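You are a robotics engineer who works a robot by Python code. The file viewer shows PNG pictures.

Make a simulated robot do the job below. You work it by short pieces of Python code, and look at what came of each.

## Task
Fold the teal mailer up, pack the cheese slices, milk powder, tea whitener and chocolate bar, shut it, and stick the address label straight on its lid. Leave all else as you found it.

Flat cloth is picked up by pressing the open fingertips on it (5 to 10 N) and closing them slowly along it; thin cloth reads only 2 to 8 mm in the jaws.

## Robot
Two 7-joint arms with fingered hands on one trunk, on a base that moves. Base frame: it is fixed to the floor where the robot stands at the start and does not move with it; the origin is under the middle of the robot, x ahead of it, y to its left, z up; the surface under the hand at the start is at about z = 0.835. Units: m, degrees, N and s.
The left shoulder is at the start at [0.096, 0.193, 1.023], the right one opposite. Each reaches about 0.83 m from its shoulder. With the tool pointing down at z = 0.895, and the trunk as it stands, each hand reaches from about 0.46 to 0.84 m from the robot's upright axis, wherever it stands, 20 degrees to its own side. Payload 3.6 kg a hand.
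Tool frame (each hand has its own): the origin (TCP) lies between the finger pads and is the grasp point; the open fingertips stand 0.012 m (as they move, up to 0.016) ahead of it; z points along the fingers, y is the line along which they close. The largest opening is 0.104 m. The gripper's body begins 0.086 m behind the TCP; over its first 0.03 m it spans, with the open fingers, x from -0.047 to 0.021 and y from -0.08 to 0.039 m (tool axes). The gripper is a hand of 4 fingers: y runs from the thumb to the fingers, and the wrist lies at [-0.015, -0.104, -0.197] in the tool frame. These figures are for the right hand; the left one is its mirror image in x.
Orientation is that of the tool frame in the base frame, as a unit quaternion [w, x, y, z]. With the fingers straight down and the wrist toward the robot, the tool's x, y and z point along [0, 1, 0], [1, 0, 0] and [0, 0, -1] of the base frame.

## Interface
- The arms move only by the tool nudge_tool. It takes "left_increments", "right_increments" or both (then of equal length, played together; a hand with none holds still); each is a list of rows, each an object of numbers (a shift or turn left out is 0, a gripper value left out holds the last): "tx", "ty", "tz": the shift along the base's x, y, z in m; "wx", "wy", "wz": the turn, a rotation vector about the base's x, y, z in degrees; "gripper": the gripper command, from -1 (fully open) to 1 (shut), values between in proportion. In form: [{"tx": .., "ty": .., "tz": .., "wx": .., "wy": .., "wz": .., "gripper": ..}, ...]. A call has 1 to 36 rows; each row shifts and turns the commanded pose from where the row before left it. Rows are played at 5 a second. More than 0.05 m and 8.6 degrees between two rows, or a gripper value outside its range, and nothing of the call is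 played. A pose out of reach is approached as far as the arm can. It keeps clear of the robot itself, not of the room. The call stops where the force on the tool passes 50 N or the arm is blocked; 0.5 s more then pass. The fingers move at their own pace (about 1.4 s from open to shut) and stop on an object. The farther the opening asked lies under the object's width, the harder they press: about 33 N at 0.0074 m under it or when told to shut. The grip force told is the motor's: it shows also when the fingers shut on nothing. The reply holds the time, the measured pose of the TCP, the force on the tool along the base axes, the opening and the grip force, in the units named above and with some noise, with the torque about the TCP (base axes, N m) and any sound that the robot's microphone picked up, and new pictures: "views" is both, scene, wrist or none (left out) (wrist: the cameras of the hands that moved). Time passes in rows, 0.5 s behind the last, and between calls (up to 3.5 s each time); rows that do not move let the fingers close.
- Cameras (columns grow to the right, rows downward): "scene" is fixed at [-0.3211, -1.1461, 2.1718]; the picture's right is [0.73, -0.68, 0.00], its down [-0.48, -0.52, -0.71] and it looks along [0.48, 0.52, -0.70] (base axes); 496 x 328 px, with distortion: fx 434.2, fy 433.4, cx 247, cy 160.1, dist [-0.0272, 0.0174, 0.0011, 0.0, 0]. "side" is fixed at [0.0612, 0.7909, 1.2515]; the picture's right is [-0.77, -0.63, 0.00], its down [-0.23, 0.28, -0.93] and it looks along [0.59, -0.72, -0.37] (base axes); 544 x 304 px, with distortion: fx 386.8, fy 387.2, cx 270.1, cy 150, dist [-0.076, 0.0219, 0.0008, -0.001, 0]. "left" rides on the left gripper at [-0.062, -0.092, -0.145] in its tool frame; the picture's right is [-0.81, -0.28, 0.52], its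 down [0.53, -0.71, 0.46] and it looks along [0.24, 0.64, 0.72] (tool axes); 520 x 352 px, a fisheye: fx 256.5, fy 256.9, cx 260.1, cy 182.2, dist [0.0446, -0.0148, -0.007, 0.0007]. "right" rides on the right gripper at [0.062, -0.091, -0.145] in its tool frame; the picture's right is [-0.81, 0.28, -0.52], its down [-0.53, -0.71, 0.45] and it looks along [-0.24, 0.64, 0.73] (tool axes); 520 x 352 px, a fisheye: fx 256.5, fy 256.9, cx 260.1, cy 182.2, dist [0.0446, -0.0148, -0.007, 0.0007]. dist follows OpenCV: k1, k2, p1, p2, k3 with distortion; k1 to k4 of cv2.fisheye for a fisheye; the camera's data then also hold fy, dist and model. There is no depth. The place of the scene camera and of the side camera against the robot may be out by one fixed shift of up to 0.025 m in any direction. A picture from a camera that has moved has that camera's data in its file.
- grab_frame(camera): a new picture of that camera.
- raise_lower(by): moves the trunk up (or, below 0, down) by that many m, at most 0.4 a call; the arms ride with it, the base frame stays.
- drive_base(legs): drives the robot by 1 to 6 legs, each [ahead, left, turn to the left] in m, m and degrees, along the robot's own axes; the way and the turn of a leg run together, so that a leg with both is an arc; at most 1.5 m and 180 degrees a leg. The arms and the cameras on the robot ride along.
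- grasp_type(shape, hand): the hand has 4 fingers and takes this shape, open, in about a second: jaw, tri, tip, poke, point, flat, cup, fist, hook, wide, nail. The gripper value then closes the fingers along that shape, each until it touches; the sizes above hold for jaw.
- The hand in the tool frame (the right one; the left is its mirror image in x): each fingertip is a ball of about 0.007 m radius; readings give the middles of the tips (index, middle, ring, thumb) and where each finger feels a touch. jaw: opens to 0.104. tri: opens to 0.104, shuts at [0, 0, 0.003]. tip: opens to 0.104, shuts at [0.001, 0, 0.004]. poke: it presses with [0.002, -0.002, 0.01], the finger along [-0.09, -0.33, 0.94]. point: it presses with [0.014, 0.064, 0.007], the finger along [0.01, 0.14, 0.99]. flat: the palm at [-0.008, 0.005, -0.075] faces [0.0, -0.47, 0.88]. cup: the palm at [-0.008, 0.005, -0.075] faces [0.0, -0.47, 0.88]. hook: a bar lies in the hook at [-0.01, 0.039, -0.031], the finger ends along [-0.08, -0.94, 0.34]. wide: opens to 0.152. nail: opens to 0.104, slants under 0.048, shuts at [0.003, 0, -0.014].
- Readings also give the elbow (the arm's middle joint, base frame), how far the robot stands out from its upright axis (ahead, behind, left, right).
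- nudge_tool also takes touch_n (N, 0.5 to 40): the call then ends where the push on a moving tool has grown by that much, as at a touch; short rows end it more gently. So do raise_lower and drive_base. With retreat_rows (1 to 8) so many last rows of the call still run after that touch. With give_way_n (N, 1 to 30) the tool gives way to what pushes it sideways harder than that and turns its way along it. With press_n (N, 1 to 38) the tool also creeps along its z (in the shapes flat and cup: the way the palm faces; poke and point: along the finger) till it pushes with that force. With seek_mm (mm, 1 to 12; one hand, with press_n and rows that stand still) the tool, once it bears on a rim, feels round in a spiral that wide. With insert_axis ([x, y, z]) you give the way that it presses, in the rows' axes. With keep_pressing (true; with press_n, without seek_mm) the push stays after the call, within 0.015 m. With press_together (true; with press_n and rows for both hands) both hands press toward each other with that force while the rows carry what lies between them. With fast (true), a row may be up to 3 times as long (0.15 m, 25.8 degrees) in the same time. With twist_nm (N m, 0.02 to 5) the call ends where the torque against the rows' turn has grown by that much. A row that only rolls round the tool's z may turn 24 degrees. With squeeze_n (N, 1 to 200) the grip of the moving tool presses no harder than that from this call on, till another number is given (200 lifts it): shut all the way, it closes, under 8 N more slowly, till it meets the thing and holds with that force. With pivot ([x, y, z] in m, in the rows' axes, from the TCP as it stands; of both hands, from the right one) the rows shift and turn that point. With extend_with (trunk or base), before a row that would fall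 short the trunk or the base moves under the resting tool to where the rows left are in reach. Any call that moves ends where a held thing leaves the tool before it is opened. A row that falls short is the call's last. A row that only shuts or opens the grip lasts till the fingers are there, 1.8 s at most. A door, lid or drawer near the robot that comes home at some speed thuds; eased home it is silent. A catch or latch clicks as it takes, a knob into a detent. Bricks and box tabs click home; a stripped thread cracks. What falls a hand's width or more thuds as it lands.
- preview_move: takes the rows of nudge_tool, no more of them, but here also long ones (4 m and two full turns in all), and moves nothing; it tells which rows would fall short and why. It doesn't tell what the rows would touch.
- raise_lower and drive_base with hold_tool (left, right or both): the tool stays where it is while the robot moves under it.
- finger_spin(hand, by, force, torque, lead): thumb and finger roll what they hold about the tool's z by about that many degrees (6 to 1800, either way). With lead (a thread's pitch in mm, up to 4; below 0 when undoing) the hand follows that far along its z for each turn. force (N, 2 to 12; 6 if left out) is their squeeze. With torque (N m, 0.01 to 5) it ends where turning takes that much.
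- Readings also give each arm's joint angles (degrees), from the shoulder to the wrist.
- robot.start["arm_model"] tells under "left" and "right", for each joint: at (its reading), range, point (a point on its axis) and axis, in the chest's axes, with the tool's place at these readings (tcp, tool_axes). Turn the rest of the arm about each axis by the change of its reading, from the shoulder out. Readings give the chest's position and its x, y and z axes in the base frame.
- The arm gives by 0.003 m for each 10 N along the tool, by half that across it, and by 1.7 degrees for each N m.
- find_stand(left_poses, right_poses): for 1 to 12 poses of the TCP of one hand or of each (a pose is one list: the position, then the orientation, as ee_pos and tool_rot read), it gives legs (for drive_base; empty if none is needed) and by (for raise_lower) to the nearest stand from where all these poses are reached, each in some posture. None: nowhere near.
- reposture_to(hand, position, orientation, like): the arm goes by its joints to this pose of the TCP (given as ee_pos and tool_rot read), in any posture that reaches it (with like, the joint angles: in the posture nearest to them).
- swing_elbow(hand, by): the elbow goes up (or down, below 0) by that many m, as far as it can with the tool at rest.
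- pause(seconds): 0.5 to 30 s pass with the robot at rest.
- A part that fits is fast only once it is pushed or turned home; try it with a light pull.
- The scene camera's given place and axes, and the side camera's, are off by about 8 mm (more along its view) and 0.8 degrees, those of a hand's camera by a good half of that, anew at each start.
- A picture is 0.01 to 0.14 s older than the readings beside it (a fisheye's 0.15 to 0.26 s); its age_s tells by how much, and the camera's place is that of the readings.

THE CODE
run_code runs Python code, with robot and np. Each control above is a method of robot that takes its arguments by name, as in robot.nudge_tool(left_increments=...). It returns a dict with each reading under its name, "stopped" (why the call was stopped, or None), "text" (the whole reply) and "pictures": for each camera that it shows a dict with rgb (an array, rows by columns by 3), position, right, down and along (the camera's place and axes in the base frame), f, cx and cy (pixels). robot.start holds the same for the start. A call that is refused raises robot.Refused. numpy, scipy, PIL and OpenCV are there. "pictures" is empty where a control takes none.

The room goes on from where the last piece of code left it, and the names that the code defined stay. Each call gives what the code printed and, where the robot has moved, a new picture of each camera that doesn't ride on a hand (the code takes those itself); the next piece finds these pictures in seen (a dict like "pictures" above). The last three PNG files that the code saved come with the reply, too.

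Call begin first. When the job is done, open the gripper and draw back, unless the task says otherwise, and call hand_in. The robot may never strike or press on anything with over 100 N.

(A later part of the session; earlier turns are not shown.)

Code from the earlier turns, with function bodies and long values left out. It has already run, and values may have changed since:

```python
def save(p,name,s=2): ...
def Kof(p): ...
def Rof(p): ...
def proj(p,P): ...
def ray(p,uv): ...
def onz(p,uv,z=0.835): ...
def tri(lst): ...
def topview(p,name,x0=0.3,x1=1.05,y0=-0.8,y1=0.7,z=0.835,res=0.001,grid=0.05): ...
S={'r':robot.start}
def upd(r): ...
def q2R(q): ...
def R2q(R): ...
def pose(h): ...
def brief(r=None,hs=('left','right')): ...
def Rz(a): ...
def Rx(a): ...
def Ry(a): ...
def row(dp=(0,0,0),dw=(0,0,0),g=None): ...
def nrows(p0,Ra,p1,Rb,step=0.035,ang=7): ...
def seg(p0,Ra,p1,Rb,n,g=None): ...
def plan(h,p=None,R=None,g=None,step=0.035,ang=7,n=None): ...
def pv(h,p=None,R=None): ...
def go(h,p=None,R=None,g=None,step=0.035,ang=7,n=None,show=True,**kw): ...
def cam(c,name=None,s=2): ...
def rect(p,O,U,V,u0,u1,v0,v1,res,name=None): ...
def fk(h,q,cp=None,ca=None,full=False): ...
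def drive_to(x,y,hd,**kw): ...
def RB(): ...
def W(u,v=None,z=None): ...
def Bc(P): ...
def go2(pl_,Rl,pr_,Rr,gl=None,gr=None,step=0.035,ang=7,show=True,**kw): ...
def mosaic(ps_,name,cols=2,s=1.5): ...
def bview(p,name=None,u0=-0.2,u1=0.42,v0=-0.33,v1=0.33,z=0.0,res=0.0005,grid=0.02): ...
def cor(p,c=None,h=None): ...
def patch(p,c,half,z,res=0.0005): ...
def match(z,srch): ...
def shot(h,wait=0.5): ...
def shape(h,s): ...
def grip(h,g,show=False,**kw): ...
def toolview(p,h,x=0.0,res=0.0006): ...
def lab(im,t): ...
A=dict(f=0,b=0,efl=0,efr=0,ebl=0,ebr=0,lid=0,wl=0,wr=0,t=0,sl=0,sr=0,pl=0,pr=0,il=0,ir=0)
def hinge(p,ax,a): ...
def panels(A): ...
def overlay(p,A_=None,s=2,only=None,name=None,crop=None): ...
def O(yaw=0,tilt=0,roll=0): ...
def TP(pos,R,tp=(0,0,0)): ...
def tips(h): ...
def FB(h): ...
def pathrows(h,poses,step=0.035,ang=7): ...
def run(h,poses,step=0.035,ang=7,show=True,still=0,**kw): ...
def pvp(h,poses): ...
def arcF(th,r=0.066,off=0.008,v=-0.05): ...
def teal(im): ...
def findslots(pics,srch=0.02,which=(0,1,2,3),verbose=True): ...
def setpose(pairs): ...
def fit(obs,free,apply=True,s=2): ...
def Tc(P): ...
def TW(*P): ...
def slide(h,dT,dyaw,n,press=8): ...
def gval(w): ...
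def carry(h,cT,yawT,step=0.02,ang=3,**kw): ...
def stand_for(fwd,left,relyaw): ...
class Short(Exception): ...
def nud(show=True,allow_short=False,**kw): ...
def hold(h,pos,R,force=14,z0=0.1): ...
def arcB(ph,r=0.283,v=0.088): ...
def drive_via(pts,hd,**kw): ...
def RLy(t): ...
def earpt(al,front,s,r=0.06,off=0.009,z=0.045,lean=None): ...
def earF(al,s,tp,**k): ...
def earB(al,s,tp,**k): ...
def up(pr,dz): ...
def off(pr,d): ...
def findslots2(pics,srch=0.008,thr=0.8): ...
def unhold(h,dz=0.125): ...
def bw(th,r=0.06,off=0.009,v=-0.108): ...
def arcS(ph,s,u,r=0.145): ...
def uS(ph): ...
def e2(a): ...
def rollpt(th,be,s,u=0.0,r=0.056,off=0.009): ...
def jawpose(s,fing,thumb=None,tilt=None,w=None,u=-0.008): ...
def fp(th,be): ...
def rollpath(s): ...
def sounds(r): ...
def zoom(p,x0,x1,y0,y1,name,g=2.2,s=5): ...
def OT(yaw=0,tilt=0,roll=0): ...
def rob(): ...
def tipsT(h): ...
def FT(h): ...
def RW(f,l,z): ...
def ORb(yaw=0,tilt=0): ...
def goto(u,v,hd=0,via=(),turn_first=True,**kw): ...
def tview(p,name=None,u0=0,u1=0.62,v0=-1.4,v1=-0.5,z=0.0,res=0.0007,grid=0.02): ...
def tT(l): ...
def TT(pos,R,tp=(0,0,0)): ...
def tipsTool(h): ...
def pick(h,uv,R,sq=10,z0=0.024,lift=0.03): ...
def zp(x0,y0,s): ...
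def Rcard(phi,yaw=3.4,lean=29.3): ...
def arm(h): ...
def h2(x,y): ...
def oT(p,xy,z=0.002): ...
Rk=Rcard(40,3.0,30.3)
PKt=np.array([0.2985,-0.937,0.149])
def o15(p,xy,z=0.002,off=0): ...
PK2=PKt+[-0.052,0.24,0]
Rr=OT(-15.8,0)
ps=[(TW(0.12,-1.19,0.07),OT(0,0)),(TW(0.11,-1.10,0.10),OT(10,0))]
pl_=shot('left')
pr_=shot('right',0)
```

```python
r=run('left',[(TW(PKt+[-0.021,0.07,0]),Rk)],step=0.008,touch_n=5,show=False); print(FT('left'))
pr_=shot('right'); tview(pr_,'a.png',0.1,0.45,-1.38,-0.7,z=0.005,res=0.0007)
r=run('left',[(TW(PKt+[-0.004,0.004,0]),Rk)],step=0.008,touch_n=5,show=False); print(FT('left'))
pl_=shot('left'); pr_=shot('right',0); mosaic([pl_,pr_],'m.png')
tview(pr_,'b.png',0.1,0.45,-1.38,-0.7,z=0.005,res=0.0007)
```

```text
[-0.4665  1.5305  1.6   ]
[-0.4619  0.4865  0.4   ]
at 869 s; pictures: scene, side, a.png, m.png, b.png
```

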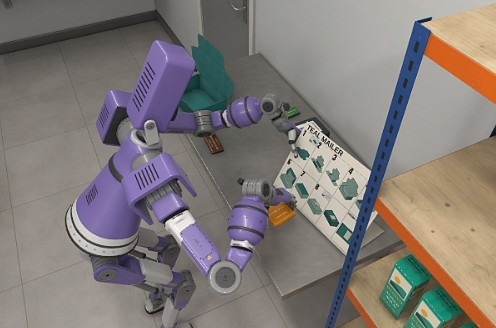

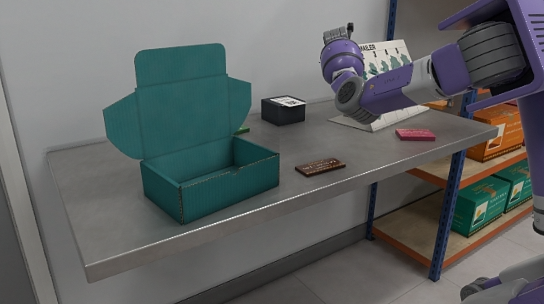

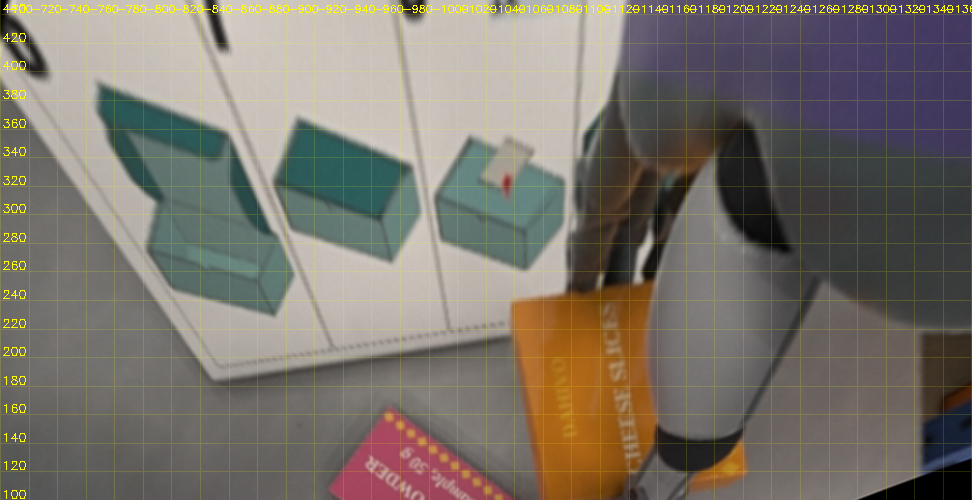

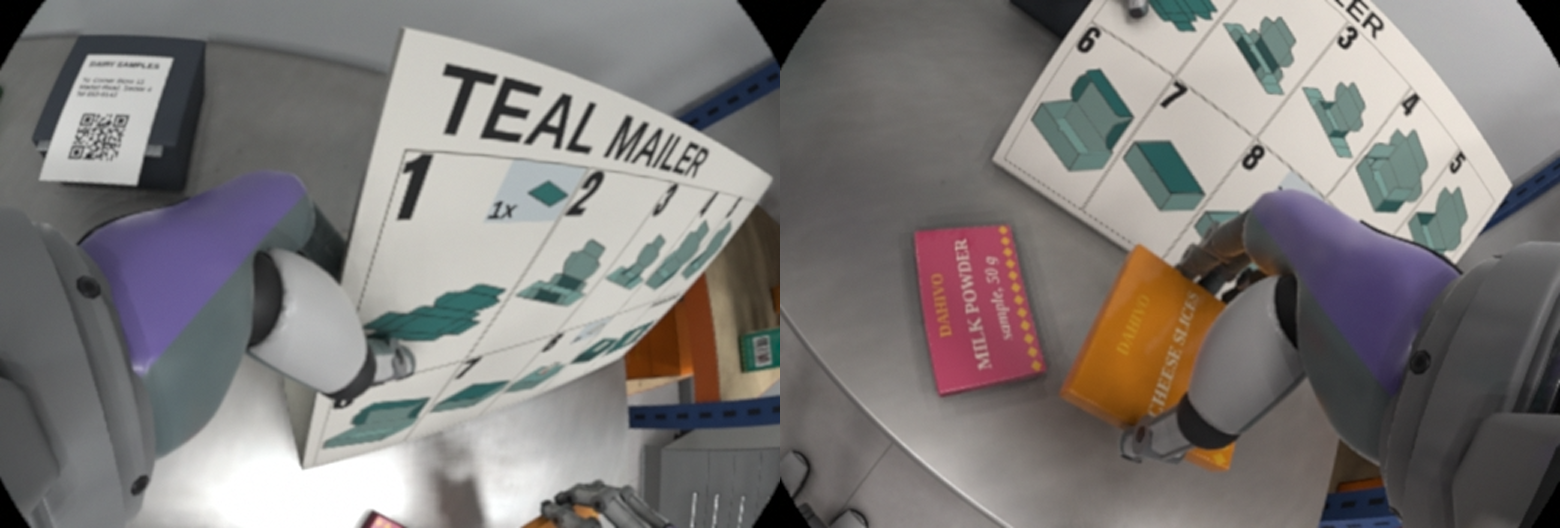

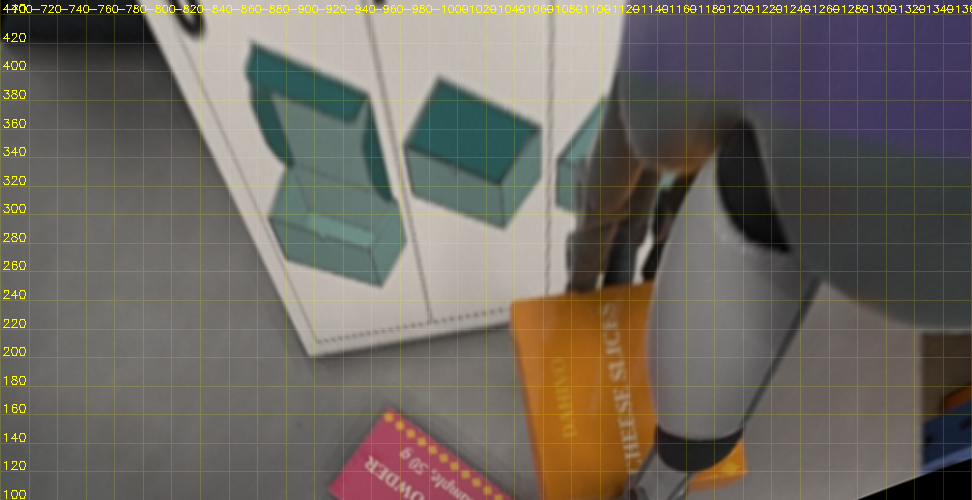

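```python
r=run('left',[(TW(PKt+[-0.004,0.004,0]),Rz(-8)*Rk)],ang=1.0,show=False,still=2); print(FT('left'),S['left_wrist_torque'])
pl_=shot('left'); pr_=shot('right',0); mosaic([pl_,pr_],'m.png')
tview(pr_,'b.png',0.1,0.45,-1.38,-0.7,z=0.005,res=0.0007)
```

```text
[-0.3243 -0.3079  1.2   ] [0.03, -0.03, 0.01]
at 872 s; pictures: scene, side, m.png, b.png
```

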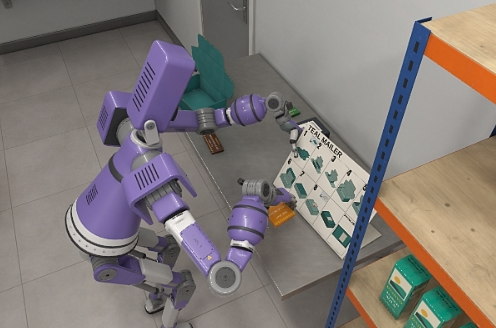

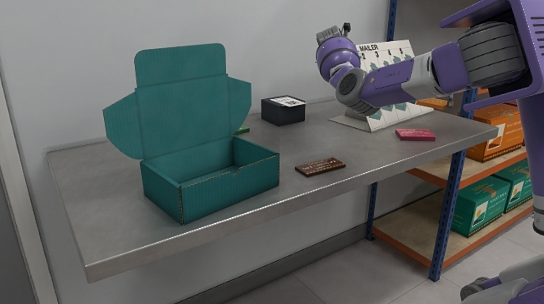

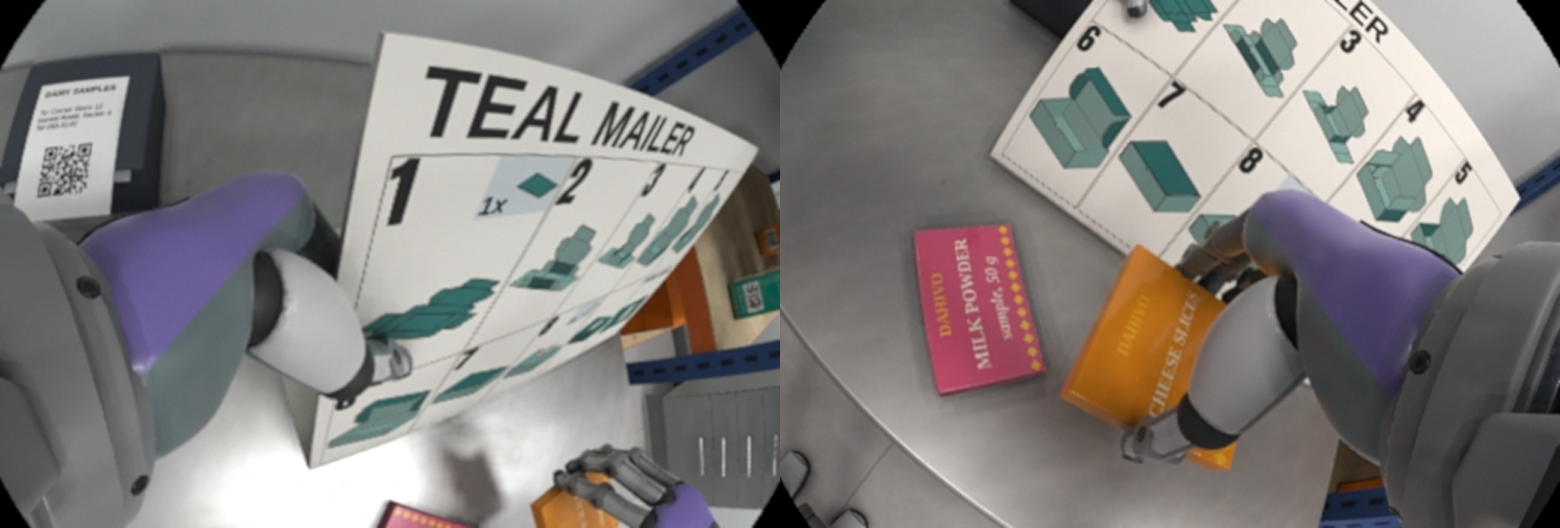

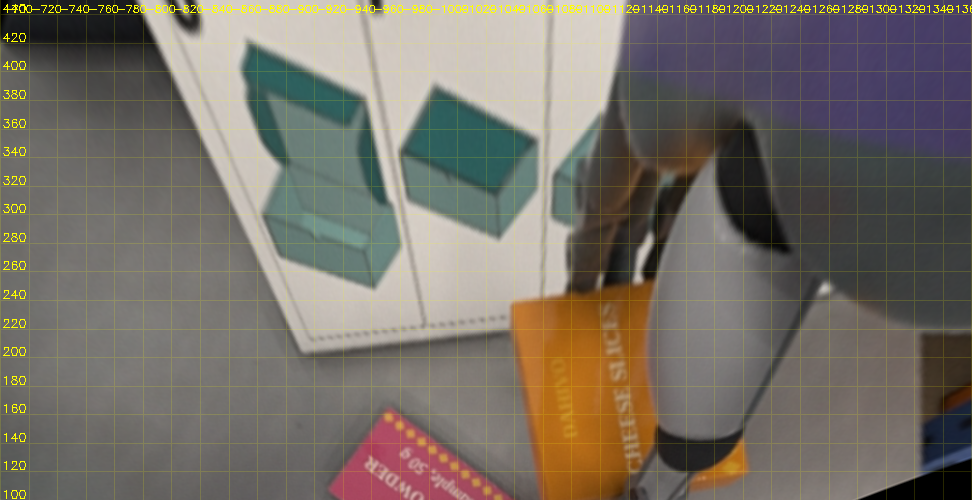

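```python
r=run('left',[(TW(PKt+[-0.004,0.003,0]),Rz(-11)*Rk)],ang=1.0,show=False,still=2)
grip('left',gval(0.05))
run('left',[(TW(PKt+[0.0,0.07,0.02]),Rz(-5)*Rk)],step=0.015,touch_n=3,show=False)
run('left',[(TW(0.22,-0.78,0.19),Rk),(TW(0.11,-0.70,0.17),OT(-15,0),-1)],step=0.025,show=False)
ps=[(TW(0.10,-1.0,0.13),OT(0,0))]
if pvp('right',ps): run('right',ps,step=0.02,ang=4)
pl_=shot('left'); pr_=shot('right',0); mosaic([pl_,pr_],'m.png')
tview(pl_,'b.png',0.0,0.45,-1.38,-0.7,z=0.005,res=0.0007)
print(arm('left'),arm('right'))
```

```text
right every row is in reach
t 883.4 stopped: None
  right [ 0.4204 -0.4163  0.9668] F [0.6, 0.4, -1.1] T [0.01, 0.0, 0.01] w 0.0827 gf 14.0 J [75.9, 45.7, -41.2, 141.2, 42.8, -109.0, 63.3]
   | right_touch: [[0.0069, 0.0466, -0.0003], [-0.0105, 0.0468, 0.0039], [-0.0285, 0.047, 0.0012], [-0.0004, -0.043, 0.0011]]
   | right joints allow a turn about the tool's z of: [90.0, -240.0]
  tips [[-0.0684, -0.6906, 0.1281], [-0.07, -0.7076, 0.1285], [-0.0726, -0.7239, 0.1313], [-0.1685, -0.6813, 0.1288]] FB [ 0.5  0.5 -1.1]
{'sh': array([-0.258, -0.657,  0.325]), 'el': array([-0.074, -0.432,  0.209]), 'wr': array([ 0.013, -0.658,  0.367])} {'sh': array([-0.259, -1.042,  0.325]), 'el': array([-0.076, -1.253,  0.183]), 'wr': array([-0.005, -1.013,  0.328])}
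at 884 s; pictures: scene, side, m.png, b.png
```

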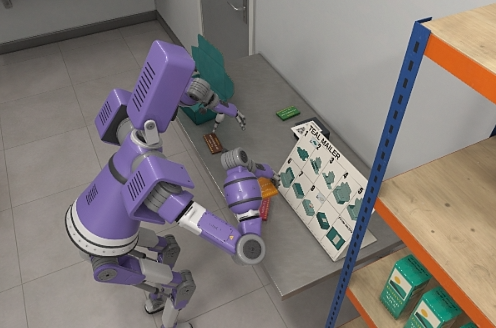

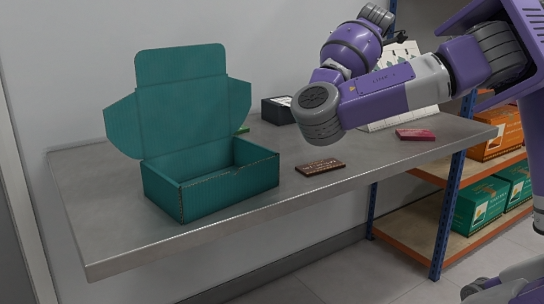

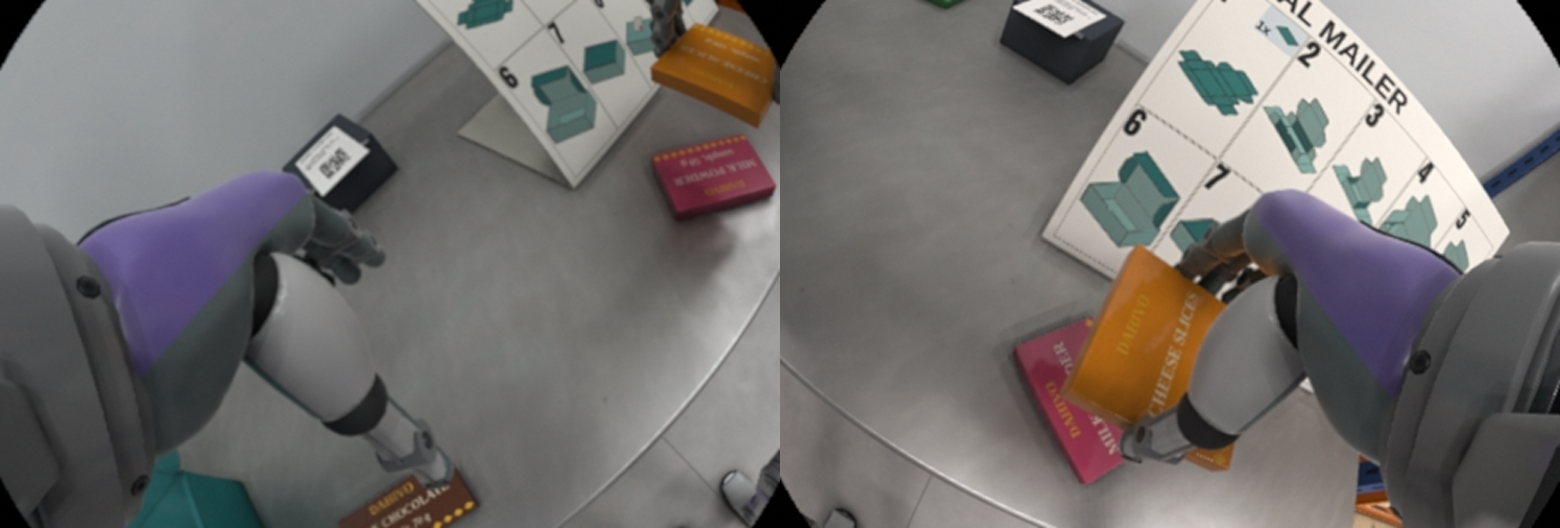

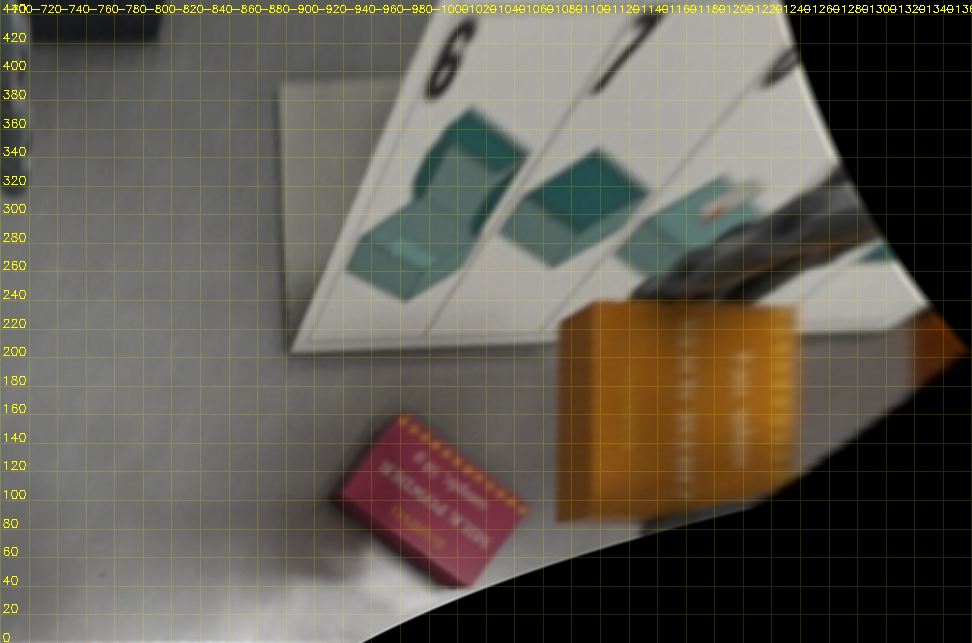

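```python
run('right',[(TW(0.10,-1.19,0.11),OT(0,0))],step=0.02,show=False); print(arm('right'))
Rm=OT(-36.9,0); PM=(0.0975,-0.9995)
ps=[(TW(0.10,-0.9,0.12),Rm),(TW(PM[0],PM[1],0.05),Rm,gval(0.092))]
if pvp('left',ps+[(TW(PM[0],PM[1],0.012),Rm)]): run('left',ps,step=0.025); print(arm('left'),tipsT('left'))
pl_=shot('left'); pr_=shot('right',0); mosaic([pl_,pr_],'m.png')
tview(pl_,'a.png',0.0,0.22,-1.11,-0.89,z=0.016,res=0.0003)
```

```text
{'sh': array([-0.259, -1.042,  0.323]), 'el': array([-0.248, -1.354,  0.357]), 'wr': array([-0.006, -1.205,  0.305])}
left every row is in reach
t 889.5 stopped: None
  left [ 0.4184 -0.4163  0.883 ] F [-0.4, -0.1, 0.3] T [0.02, 0.03, 0.03] w 0.0911 gf 0.0 J [82.0, 5.9, -70.1, 109.5, 28.7, -89.6, 47.5]
   | right_touch: [[0.0053, 0.0466, 0.0003], [-0.0107, 0.0467, 0.003], [-0.0286, 0.0472, 0.0006], [0.0003, -0.0426, 0.0013]]
   | left joints allow a turn about the tool's z of: [150.0, -40.0]
  tips [[-0.0893, -0.7311, 0.0445], [-0.0762, -0.7189, 0.0442], [-0.0642, -0.7071, 0.0483], [-0.1608, -0.6511, 0.0464]] FB [-0.4 -0.2  0.3]
{'sh': array([-0.258, -0.657,  0.323]), 'el': array([-0.001, -0.653,  0.143]), 'wr': array([ 0.022, -0.923,  0.245])} [[ 0.1366 -1.0356  0.0445]
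 [ 0.1479 -1.0218  0.0442]
 [ 0.1581 -1.0085  0.0483]
 [ 0.0548 -0.9662  0.0464]]
at 890 s; pictures: scene, side, m.png, a.png
```

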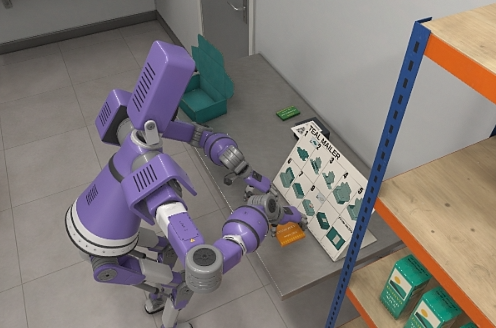

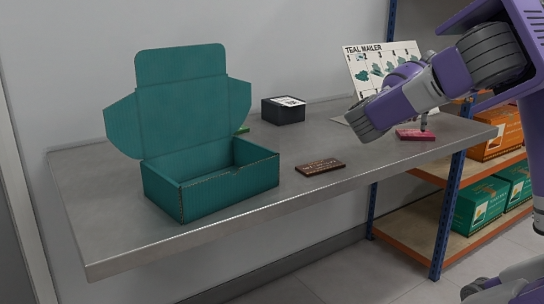

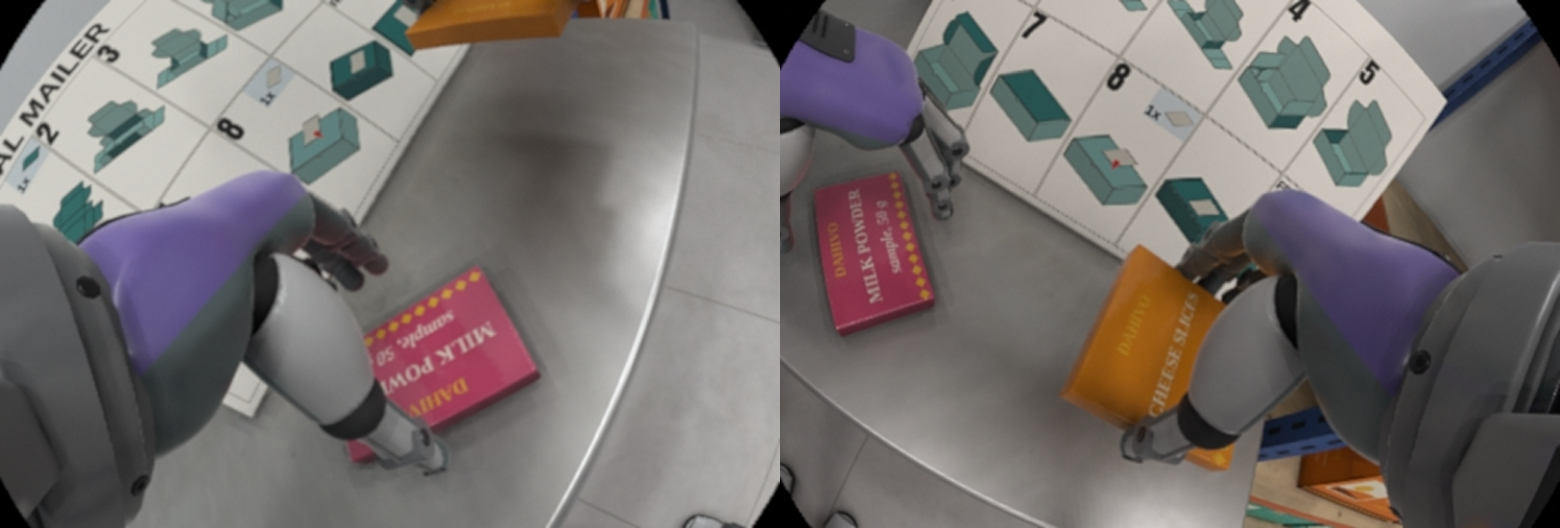

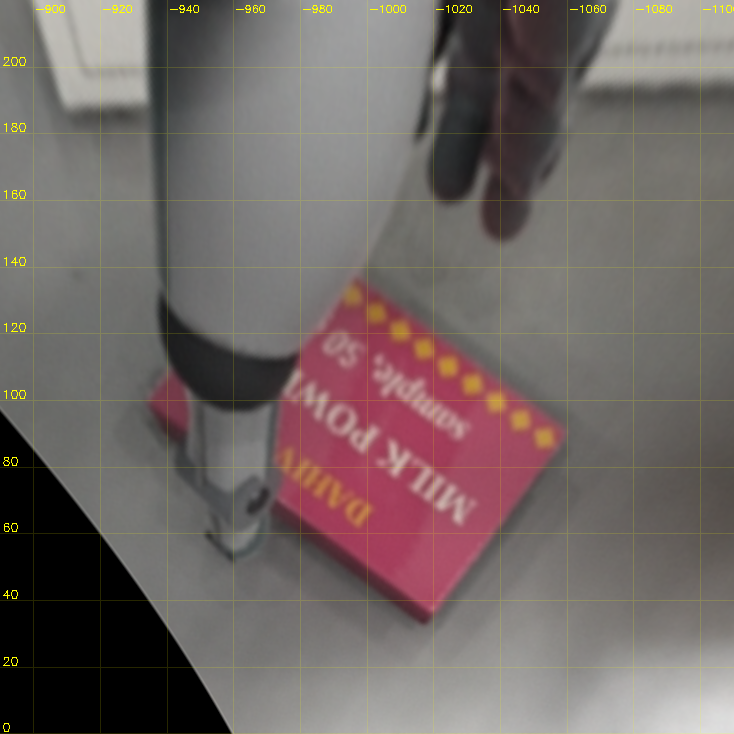

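```python
pick('left',(0.0945,-0.998),Rm,sq=12,z0=0.03,lift=0.04)
print(arm('left'))
run('left',[(TW(0.10,-0.88,0.12),Rm),(TW(0.11,-0.70,0.14),OT(0,0))],step=0.02,ang=4,show=False)
run('right',[(TW(0.11,-1.06,0.14),OT(0,0))],step=0.02,show=False)
print(arm('left'),arm('right'),S['left_grip_width'],S['right_grip_width'])
goto(-0.44,-0.85,0)
pl_=shot('left'); pr_=shot('right',0); mosaic([pl_,pr_],'m.png')
```

```text
STOP stopped in row 11 (left hand): the force on the tool changed by as much as was asked; the commanded pose now lies on the row's line, as far along as the tool got
touch stopped in row 11 (left hand): the force on the tool changed by as much as was asked; the commanded pose now lies on the row's line, as far along as the tool got [ 0.0929 -0.9998  0.0125] [0.0086 0.0083 0.0123 0.0105] [-0.4 -0.3  1. ] [None, [0.0082, 0.0544, 0.0122], None, None]
w 0.0651 gf 11.4 [-0.4 -0.2 -0.2] [[0.12226774657162477, -1.027336280269967, 0.010021211802982209], [0.13230369831690708, -1.0138636049134453, 0.009710259549191911], [0.14299411831563097, -0.9993784392210381, 0.013898922237257859], [0.06100649120210426, -0.9758327346045308, 0.01097167192246029]]
t 897.9 stopped: None
  left [ 0.4146 -0.4135  0.8869] F [-1.1, 0.0, -0.1] T [-0.01, -0.01, -0.01] w 0.0641 gf 12.5 J [81.5, 5.5, -69.2, 110.3, 28.5, -91.0, 47.0]
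   | left_touch: [[-0.006, 0.0362, 0.0034], [0.0114, 0.036, 0.0042], [0.0284, 0.0366, -0.0001], [0.0003, -0.034, 0.0026]]
   | right_touch: [[0.0061, 0.0469, -0.0001], [-0.0112, 0.0473, 0.0038], [-0.0279, 0.0467, 0.0001], [0.0001, -0.043, 0.0007]]
   | left joints allow a turn about the tool's z of: [150.0, -40.0]
{'sh': array([-0.258, -0.657,  0.323]), 'el': array([-0.002, -0.655,  0.142]), 'wr': array([ 0.019, -0.923,  0.249])}
{'sh': array([-0.258, -0.657,  0.323]), 'el': array([-0.065, -0.435,  0.213]), 'wr': array([ 0.005, -0.687,  0.337])} {'sh': array([-0.259, -1.042,  0.323]), 'el': array([-0.123, -1.303,  0.215]), 'wr': array([ 0.005, -1.074,  0.338])} 0.0641 0.0828
[-0.0571, -0.1146, -17.3] None box coords [-0.6396 -0.4668  0.0004]
rob [-0.4447 -0.8488 -0.35  ] [0.515, 0.26, 0.49, 0.527]
at 906 s; pictures: scene, side, m.png
```

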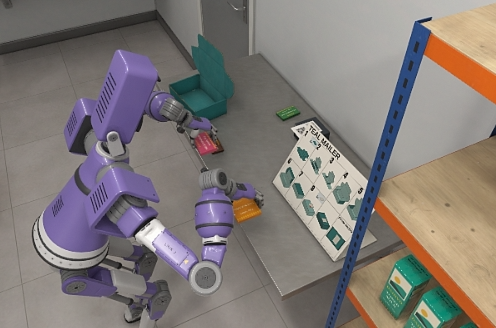

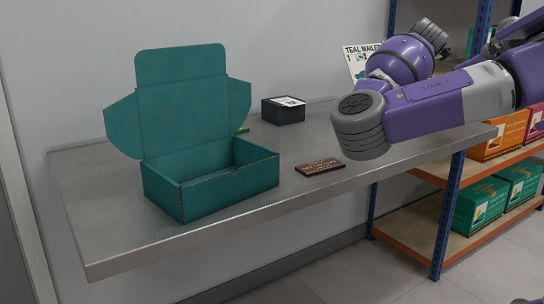

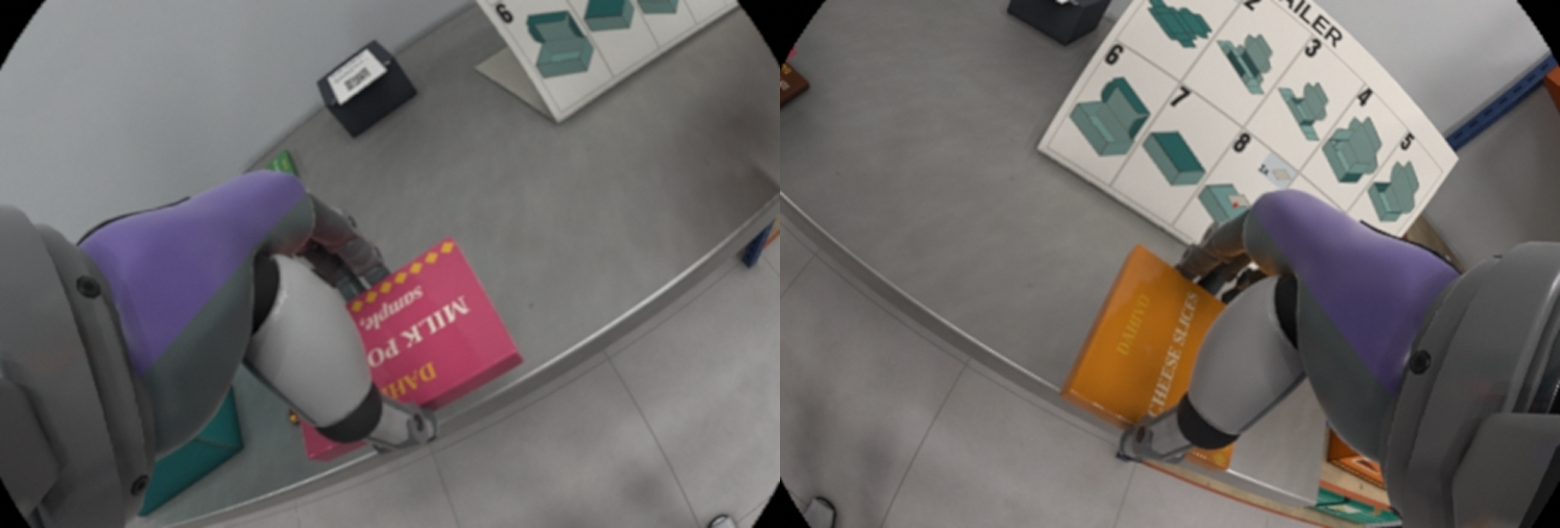

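```python
print(Tc([0.0612,0.7909,1.2515]))
goto(-0.445,-0.377,0)
goto(-0.41,-0.372,7.8)
print(Bc(pose('left')[0]),Bc(pose('right')[0]))
pl_=shot('left'); pr_=shot('right',0)
overlay(pl_,A,name='a.png'); overlay(pr_,A,name='b.png')
```

```text
[-0.5955  0.0519  0.4169]
[0.0836, 0.3325, -17.4] None box coords [-0.5716 -0.003   0.0004]
rob [-0.4404 -0.3801 -0.45  ] [0.516, 0.26, 0.49, 0.527]
[0.1162, 0.3319, -9.0] None box coords [-0.5393  0.0016  0.0004]
rob [-0.4091 -0.3711  7.95  ] [0.517, 0.26, 0.49, 0.527]
[-0.1023  0.1465  0.1411] [-0.0992 -0.2123  0.1423]
at 913 s; pictures: scene, side, a.png, b.png
```

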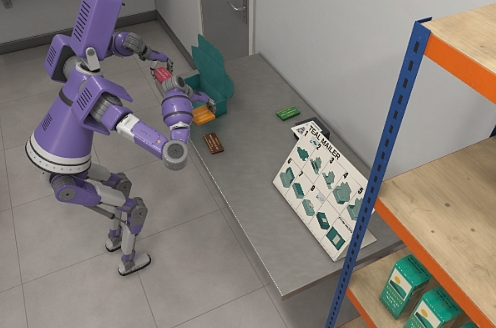

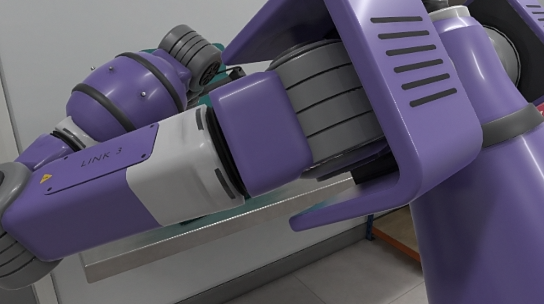

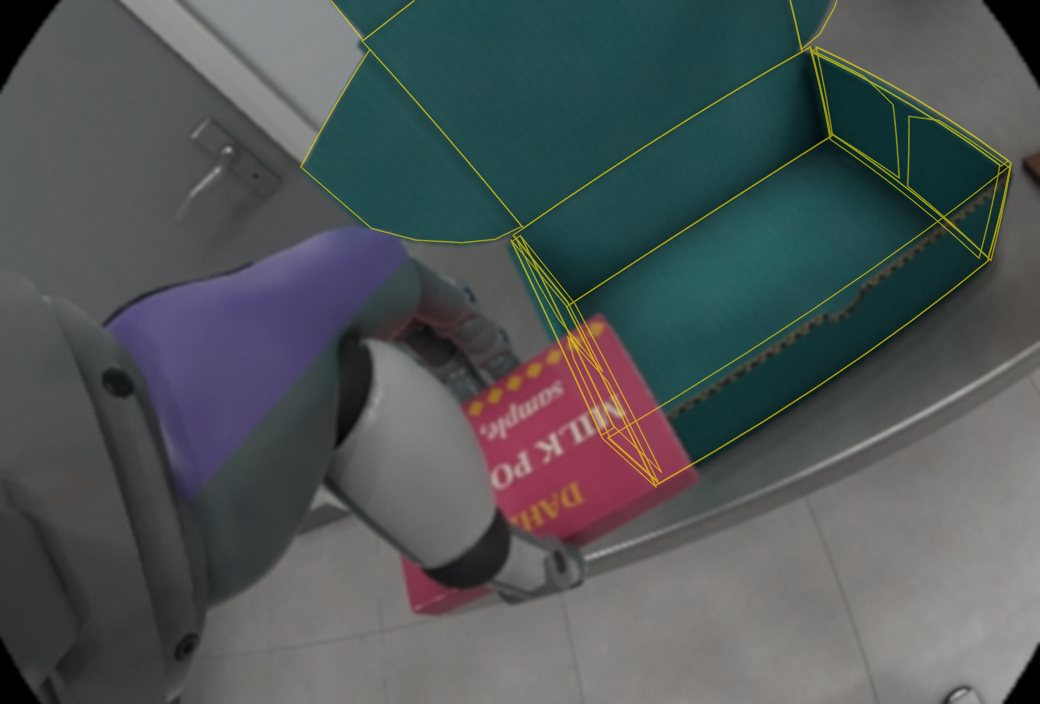

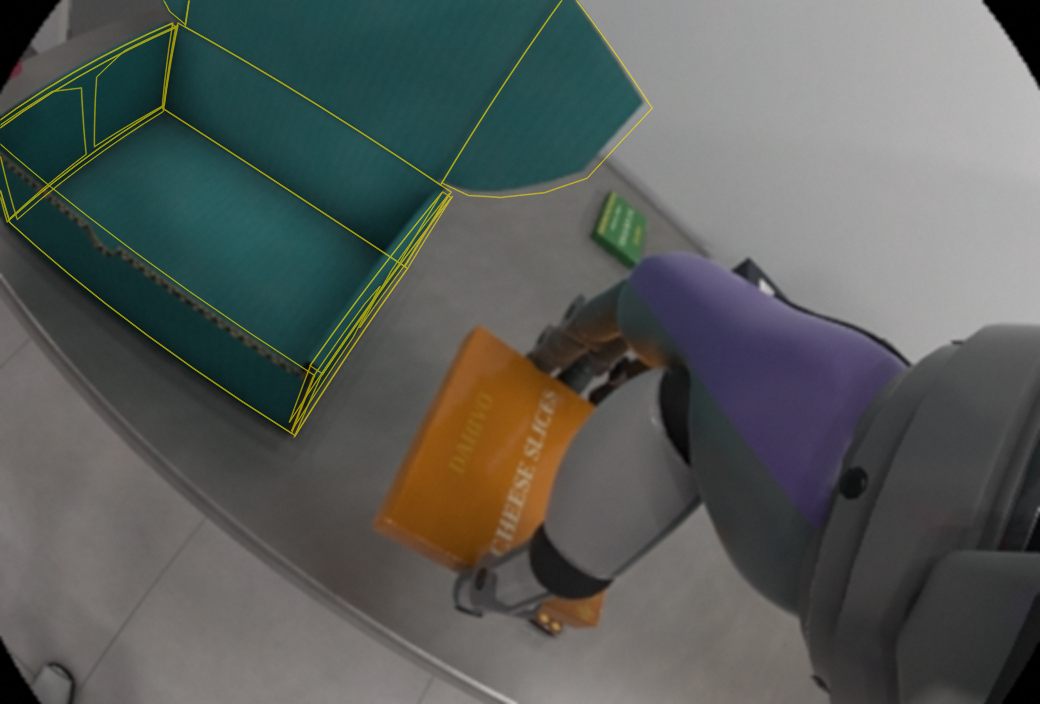

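```python
def intool(p,h,xy,zt):
    P,R=pose(h); v=ray(p,[h2(*xy)])[0]; o=R.inv().apply(p['position']-P); d=R.inv().apply(v); return (o+d*(zt-o[2])/d[2]).round(4)
print('cheese',[intool(pr_,'right',q,-0.006) for q in[(481,327),(381,515),(600,620)]])
print('pink',[intool(pl_,'left',q,-0.003) for q in[(600,315),(697,478),(414,610)]])
run('left',[(W(-0.10,0.20,0.14),O(-15,0))],step=0.02,show=False)
ps=[(W(-0.03,-0.06,0.14),O(0,0)),(W(0.0,0.003,0.13),O(0,0))]
if pvp('right',ps+[(W(0.0,0.003,0.015),O(0,0))]): run('right',ps,step=0.02); print(arm('right'))
pl_=shot('left'); pr_=shot('right',0)
overlay(pl_,A,name='a.png'); overlay(pr_,A,name='b.png')
```

```text
cheese [array([ 0.0376,  0.0384, -0.006 ]), array([ 0.0406, -0.0451, -0.006 ]), array([-0.0435, -0.0451, -0.006 ])]
pink [array([-0.0501,  0.0302, -0.003 ]), array([-0.052 , -0.0408, -0.003 ]), array([ 0.0531, -0.0378, -0.003 ])]
right every row is in reach
t 917.4 stopped: None
  right [0.6501 0.2497 0.964 ] F [-0.6, 0.5, -0.3] T [0.03, 0.02, 0.04] w 0.0827 gf 13.6 J [95.1, 17.7, -61.7, 105.4, 34.7, -102.7, 65.5]
   | left_touch: [[-0.0058, 0.0358, 0.0042], [0.0109, 0.0353, 0.0037], [0.0266, 0.0352, -0.0003], [0.0002, -0.034, 0.0029]]
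   | right_touch: [[0.0066, 0.0468, -0.0002], [-0.0108, 0.0472, 0.0038], [-0.0277, 0.0464, -0.0003], [-0.0004, -0.0434, 0.0009]]
   | right joints allow a turn about the tool's z of: [120.0, -160.0]
  tips [[0.0526, 0.0109, 0.1252], [0.0534, -0.0062, 0.1255], [0.053, -0.0232, 0.1301], [-0.0479, 0.0058, 0.1261]] FB [-0.7  0.4 -0.3]
{'sh': array([-0.315, -0.556,  0.325]), 'el': array([-0.023, -0.587,  0.215]), 'wr': array([ 0.024, -0.324,  0.327])}
at 918 s; pictures: scene, side, a.png, b.png
```

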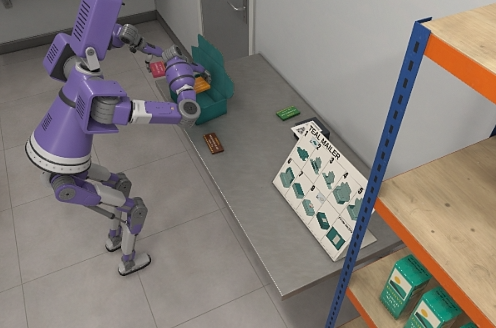

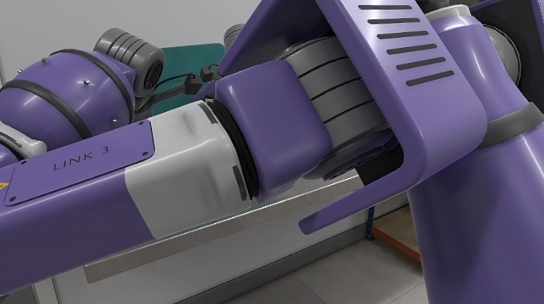

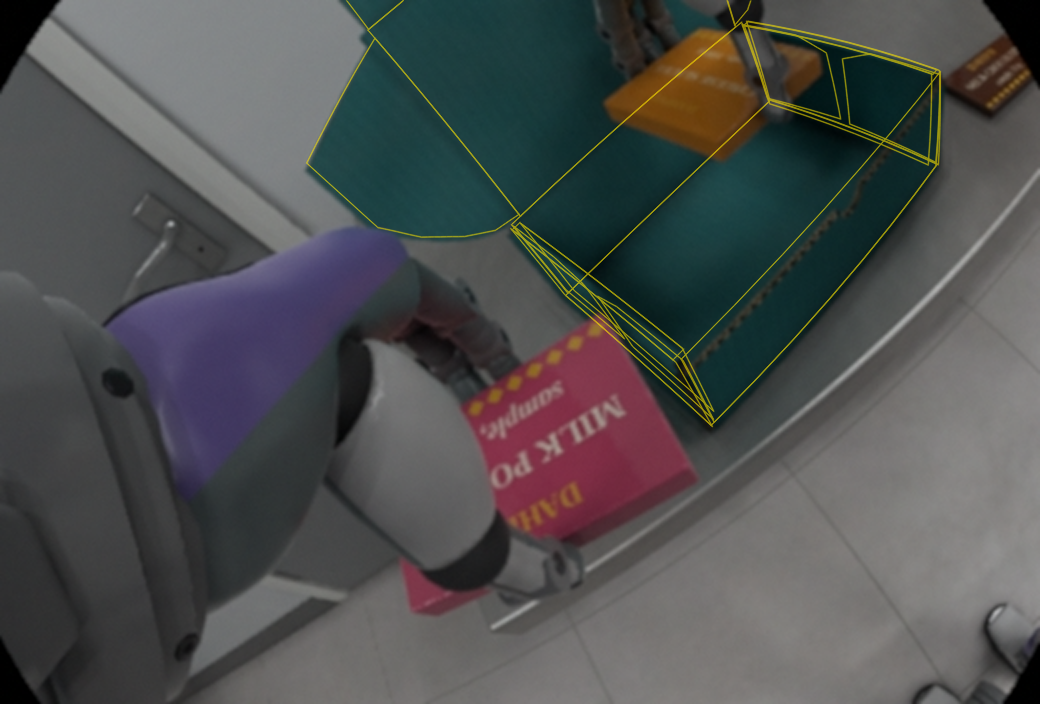

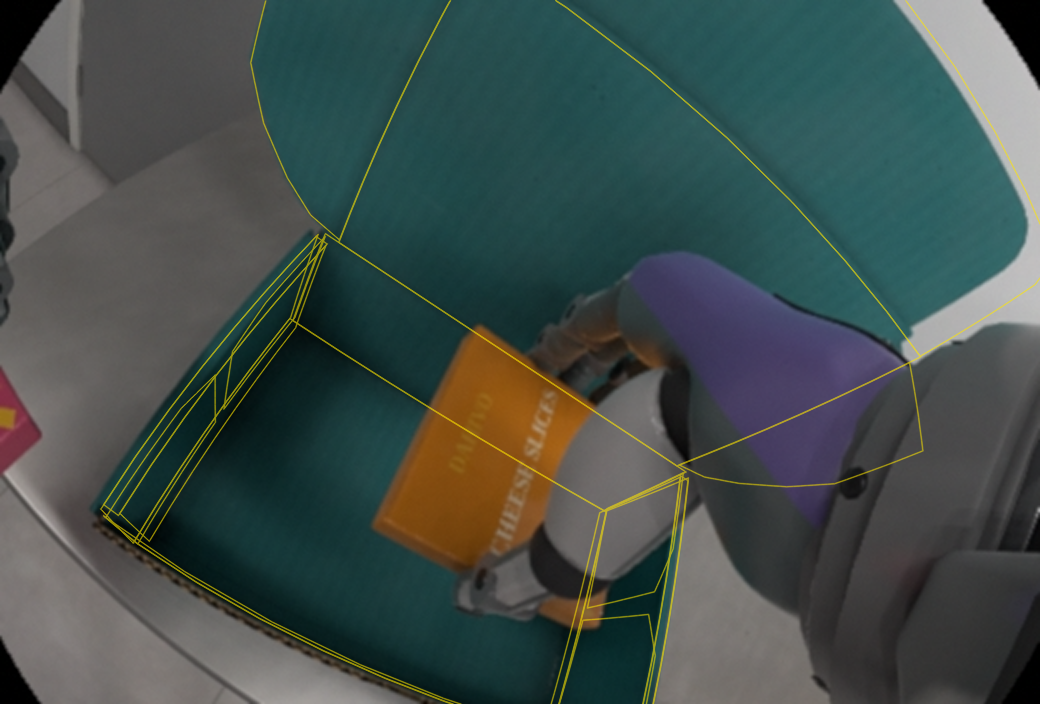

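```python
def place(h,uv,R,zexp,w_open,zup=0.14):
    r=run(h,[(W(uv[0],uv[1],zexp+0.012),R)],step=0.005,touch_n=3,show=False)
    if r['stopped']: print('early touch',Bc(pose(h)[0]),FB(h)); return False
    r=run(h,[(W(uv[0],uv[1],zexp-0.008),R)],step=0.002,touch_n=2.5,show=False)
    print('touch at',Bc(pose(h)[0]),FB(h).round(1))
    if not r['stopped']: return False
    grip(h,gval(w_open)); print(S[h+'_grip_width'],FB(h).round(1))
    p=Bc(pose(h)[0])
    r=run(h,[(W(p[0],p[1],p[2]+0.03),R)],step=0.005,show=False); r=run(h,[(W(p[0]-0.004,p[1],zup),R)],step=0.02,show=False)
    return True
place('right',(0.003,0.003),O(0,0),0.015,0.097)
pl_=shot('left'); pr_=shot('right',0); mosaic([pl_,pr_],'m.png'); bview(pr_,'a.png',-0.1,0.1,-0.14,0.14,z=0.02,res=0.0003)
```

```text
STOP stopped in row 8 (right hand): the force on the tool changed by as much as was asked; the commanded pose now lies on the row's line, as far along as the tool got
touch at [0.0025 0.0026 0.0166] [-0.6 -0.5  0.3]
0.0958 [ 2.1  1.2 -0.3]
at 930 s; pictures: scene, side, m.png, a.png
```

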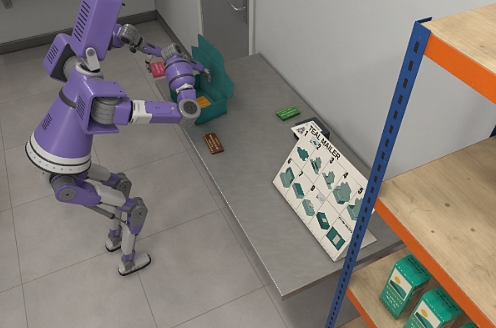

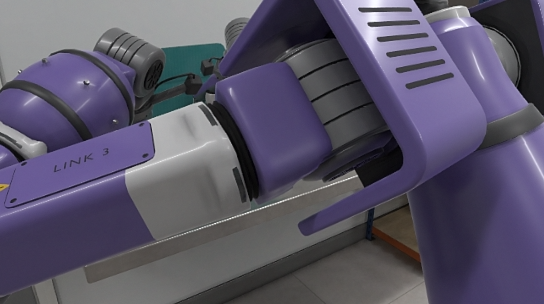

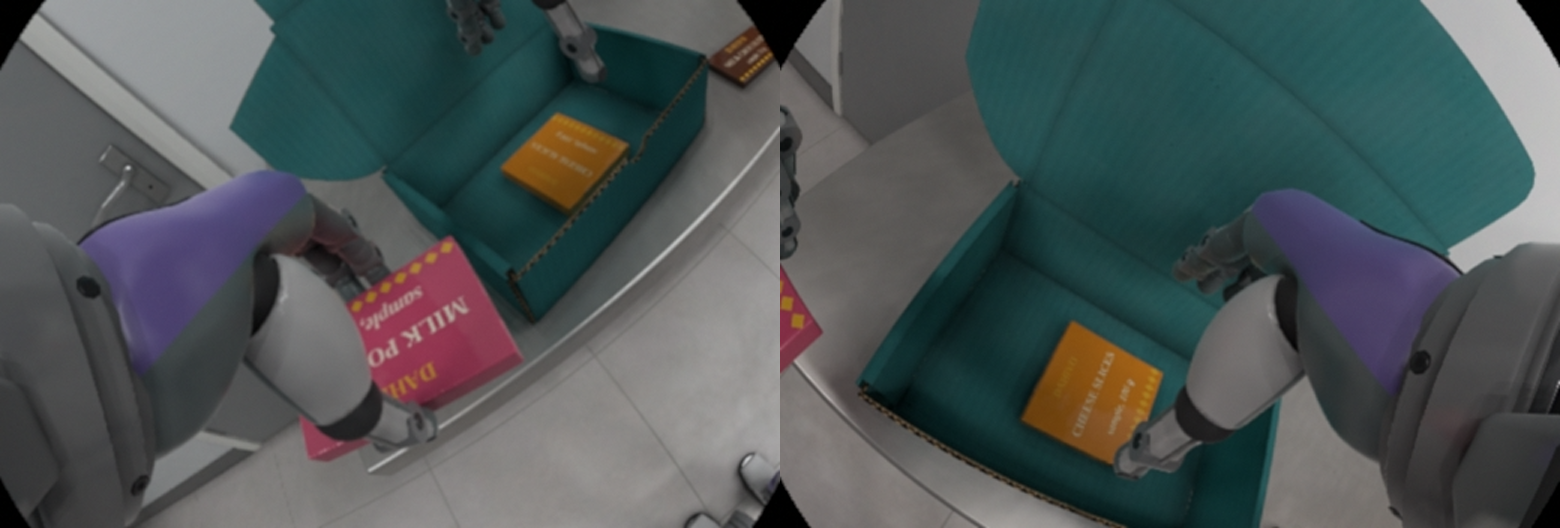

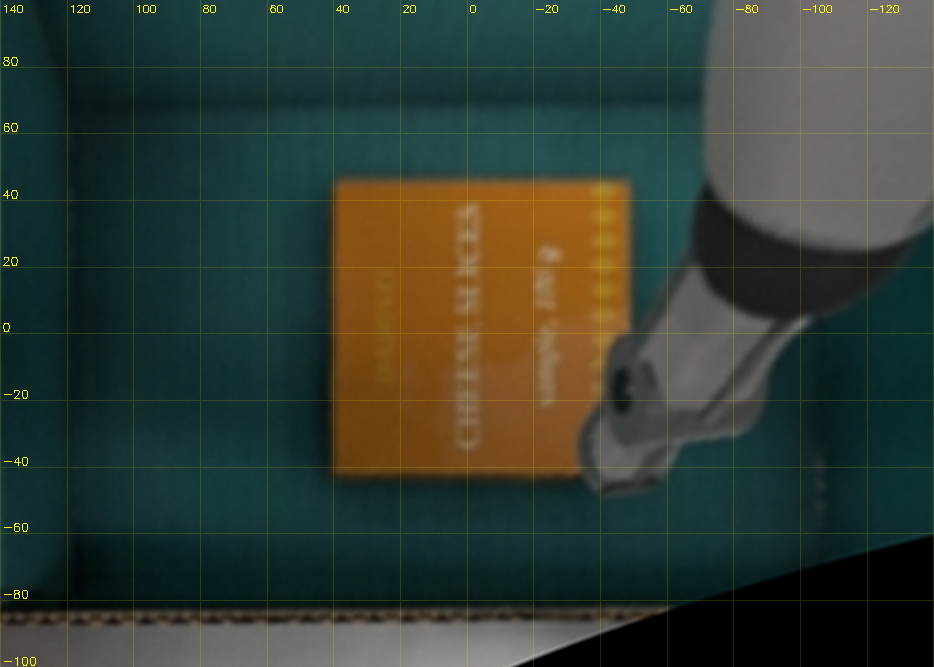

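```python
run('right',[(W(-0.04,-0.10,0.14),O(5,0)),(W(-0.09,-0.22,0.14),O(15,0))],step=0.025,show=False)
ps=[(W(-0.03,0.06,0.14),O(0,0)),(W(0.004,-0.003,0.12),O(0,0))]
if pvp('left',ps+[(W(0.0,0.0,0.03),O(0,0))]):
    run('left',ps,step=0.02); print(arm('left'))
    place('left',(0.007,-0.003),O(0,0),0.032,0.082)
pl_=shot('left'); pr_=shot('right',0); mosaic([pl_,pr_],'m.png'); bview(pl_,'a.png',-0.1,0.1,-0.14,0.14,z=0.036,res=0.0003)
```

```text
left every row is in reach
t 935.3 stopped: None
  left [0.6508 0.2402 0.9537] F [0.1, 0.1, -1.1] T [0.01, 0.02, 0.0] w 0.0639 gf 12.6 J [93.0, 17.7, -60.6, 105.2, 32.5, -102.5, 63.9]
   | left_touch: [[-0.0055, 0.0359, 0.0036], [0.0107, 0.0363, 0.0037], [0.027, 0.0356, 0.0007], [0.0004, -0.0339, 0.0025]]
   | left joints allow a turn about the tool's z of: [160.0, -120.0]
  tips [[0.0426, -0.01, 0.1156], [0.0435, 0.0073, 0.115], [0.0438, 0.0226, 0.1204], [-0.0372, -0.0041, 0.1161]] FB [ 0.1  0.1 -1.1]
{'sh': array([-0.367, -0.175,  0.325]), 'el': array([-0.099, -0.066,  0.205]), 'wr': array([ 0.024, -0.303,  0.317])}
STOP stopped in row 10 (left hand): the force on the tool changed by as much as was asked; the commanded pose now lies on the row's line, as far along as the tool got
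touch at [ 0.0083 -0.0054  0.0311] [-0.3 -0.   1.4]
0.0813 [-0.5 -0.3  0.4]
at 946 s; pictures: scene, side, m.png, a.png
```

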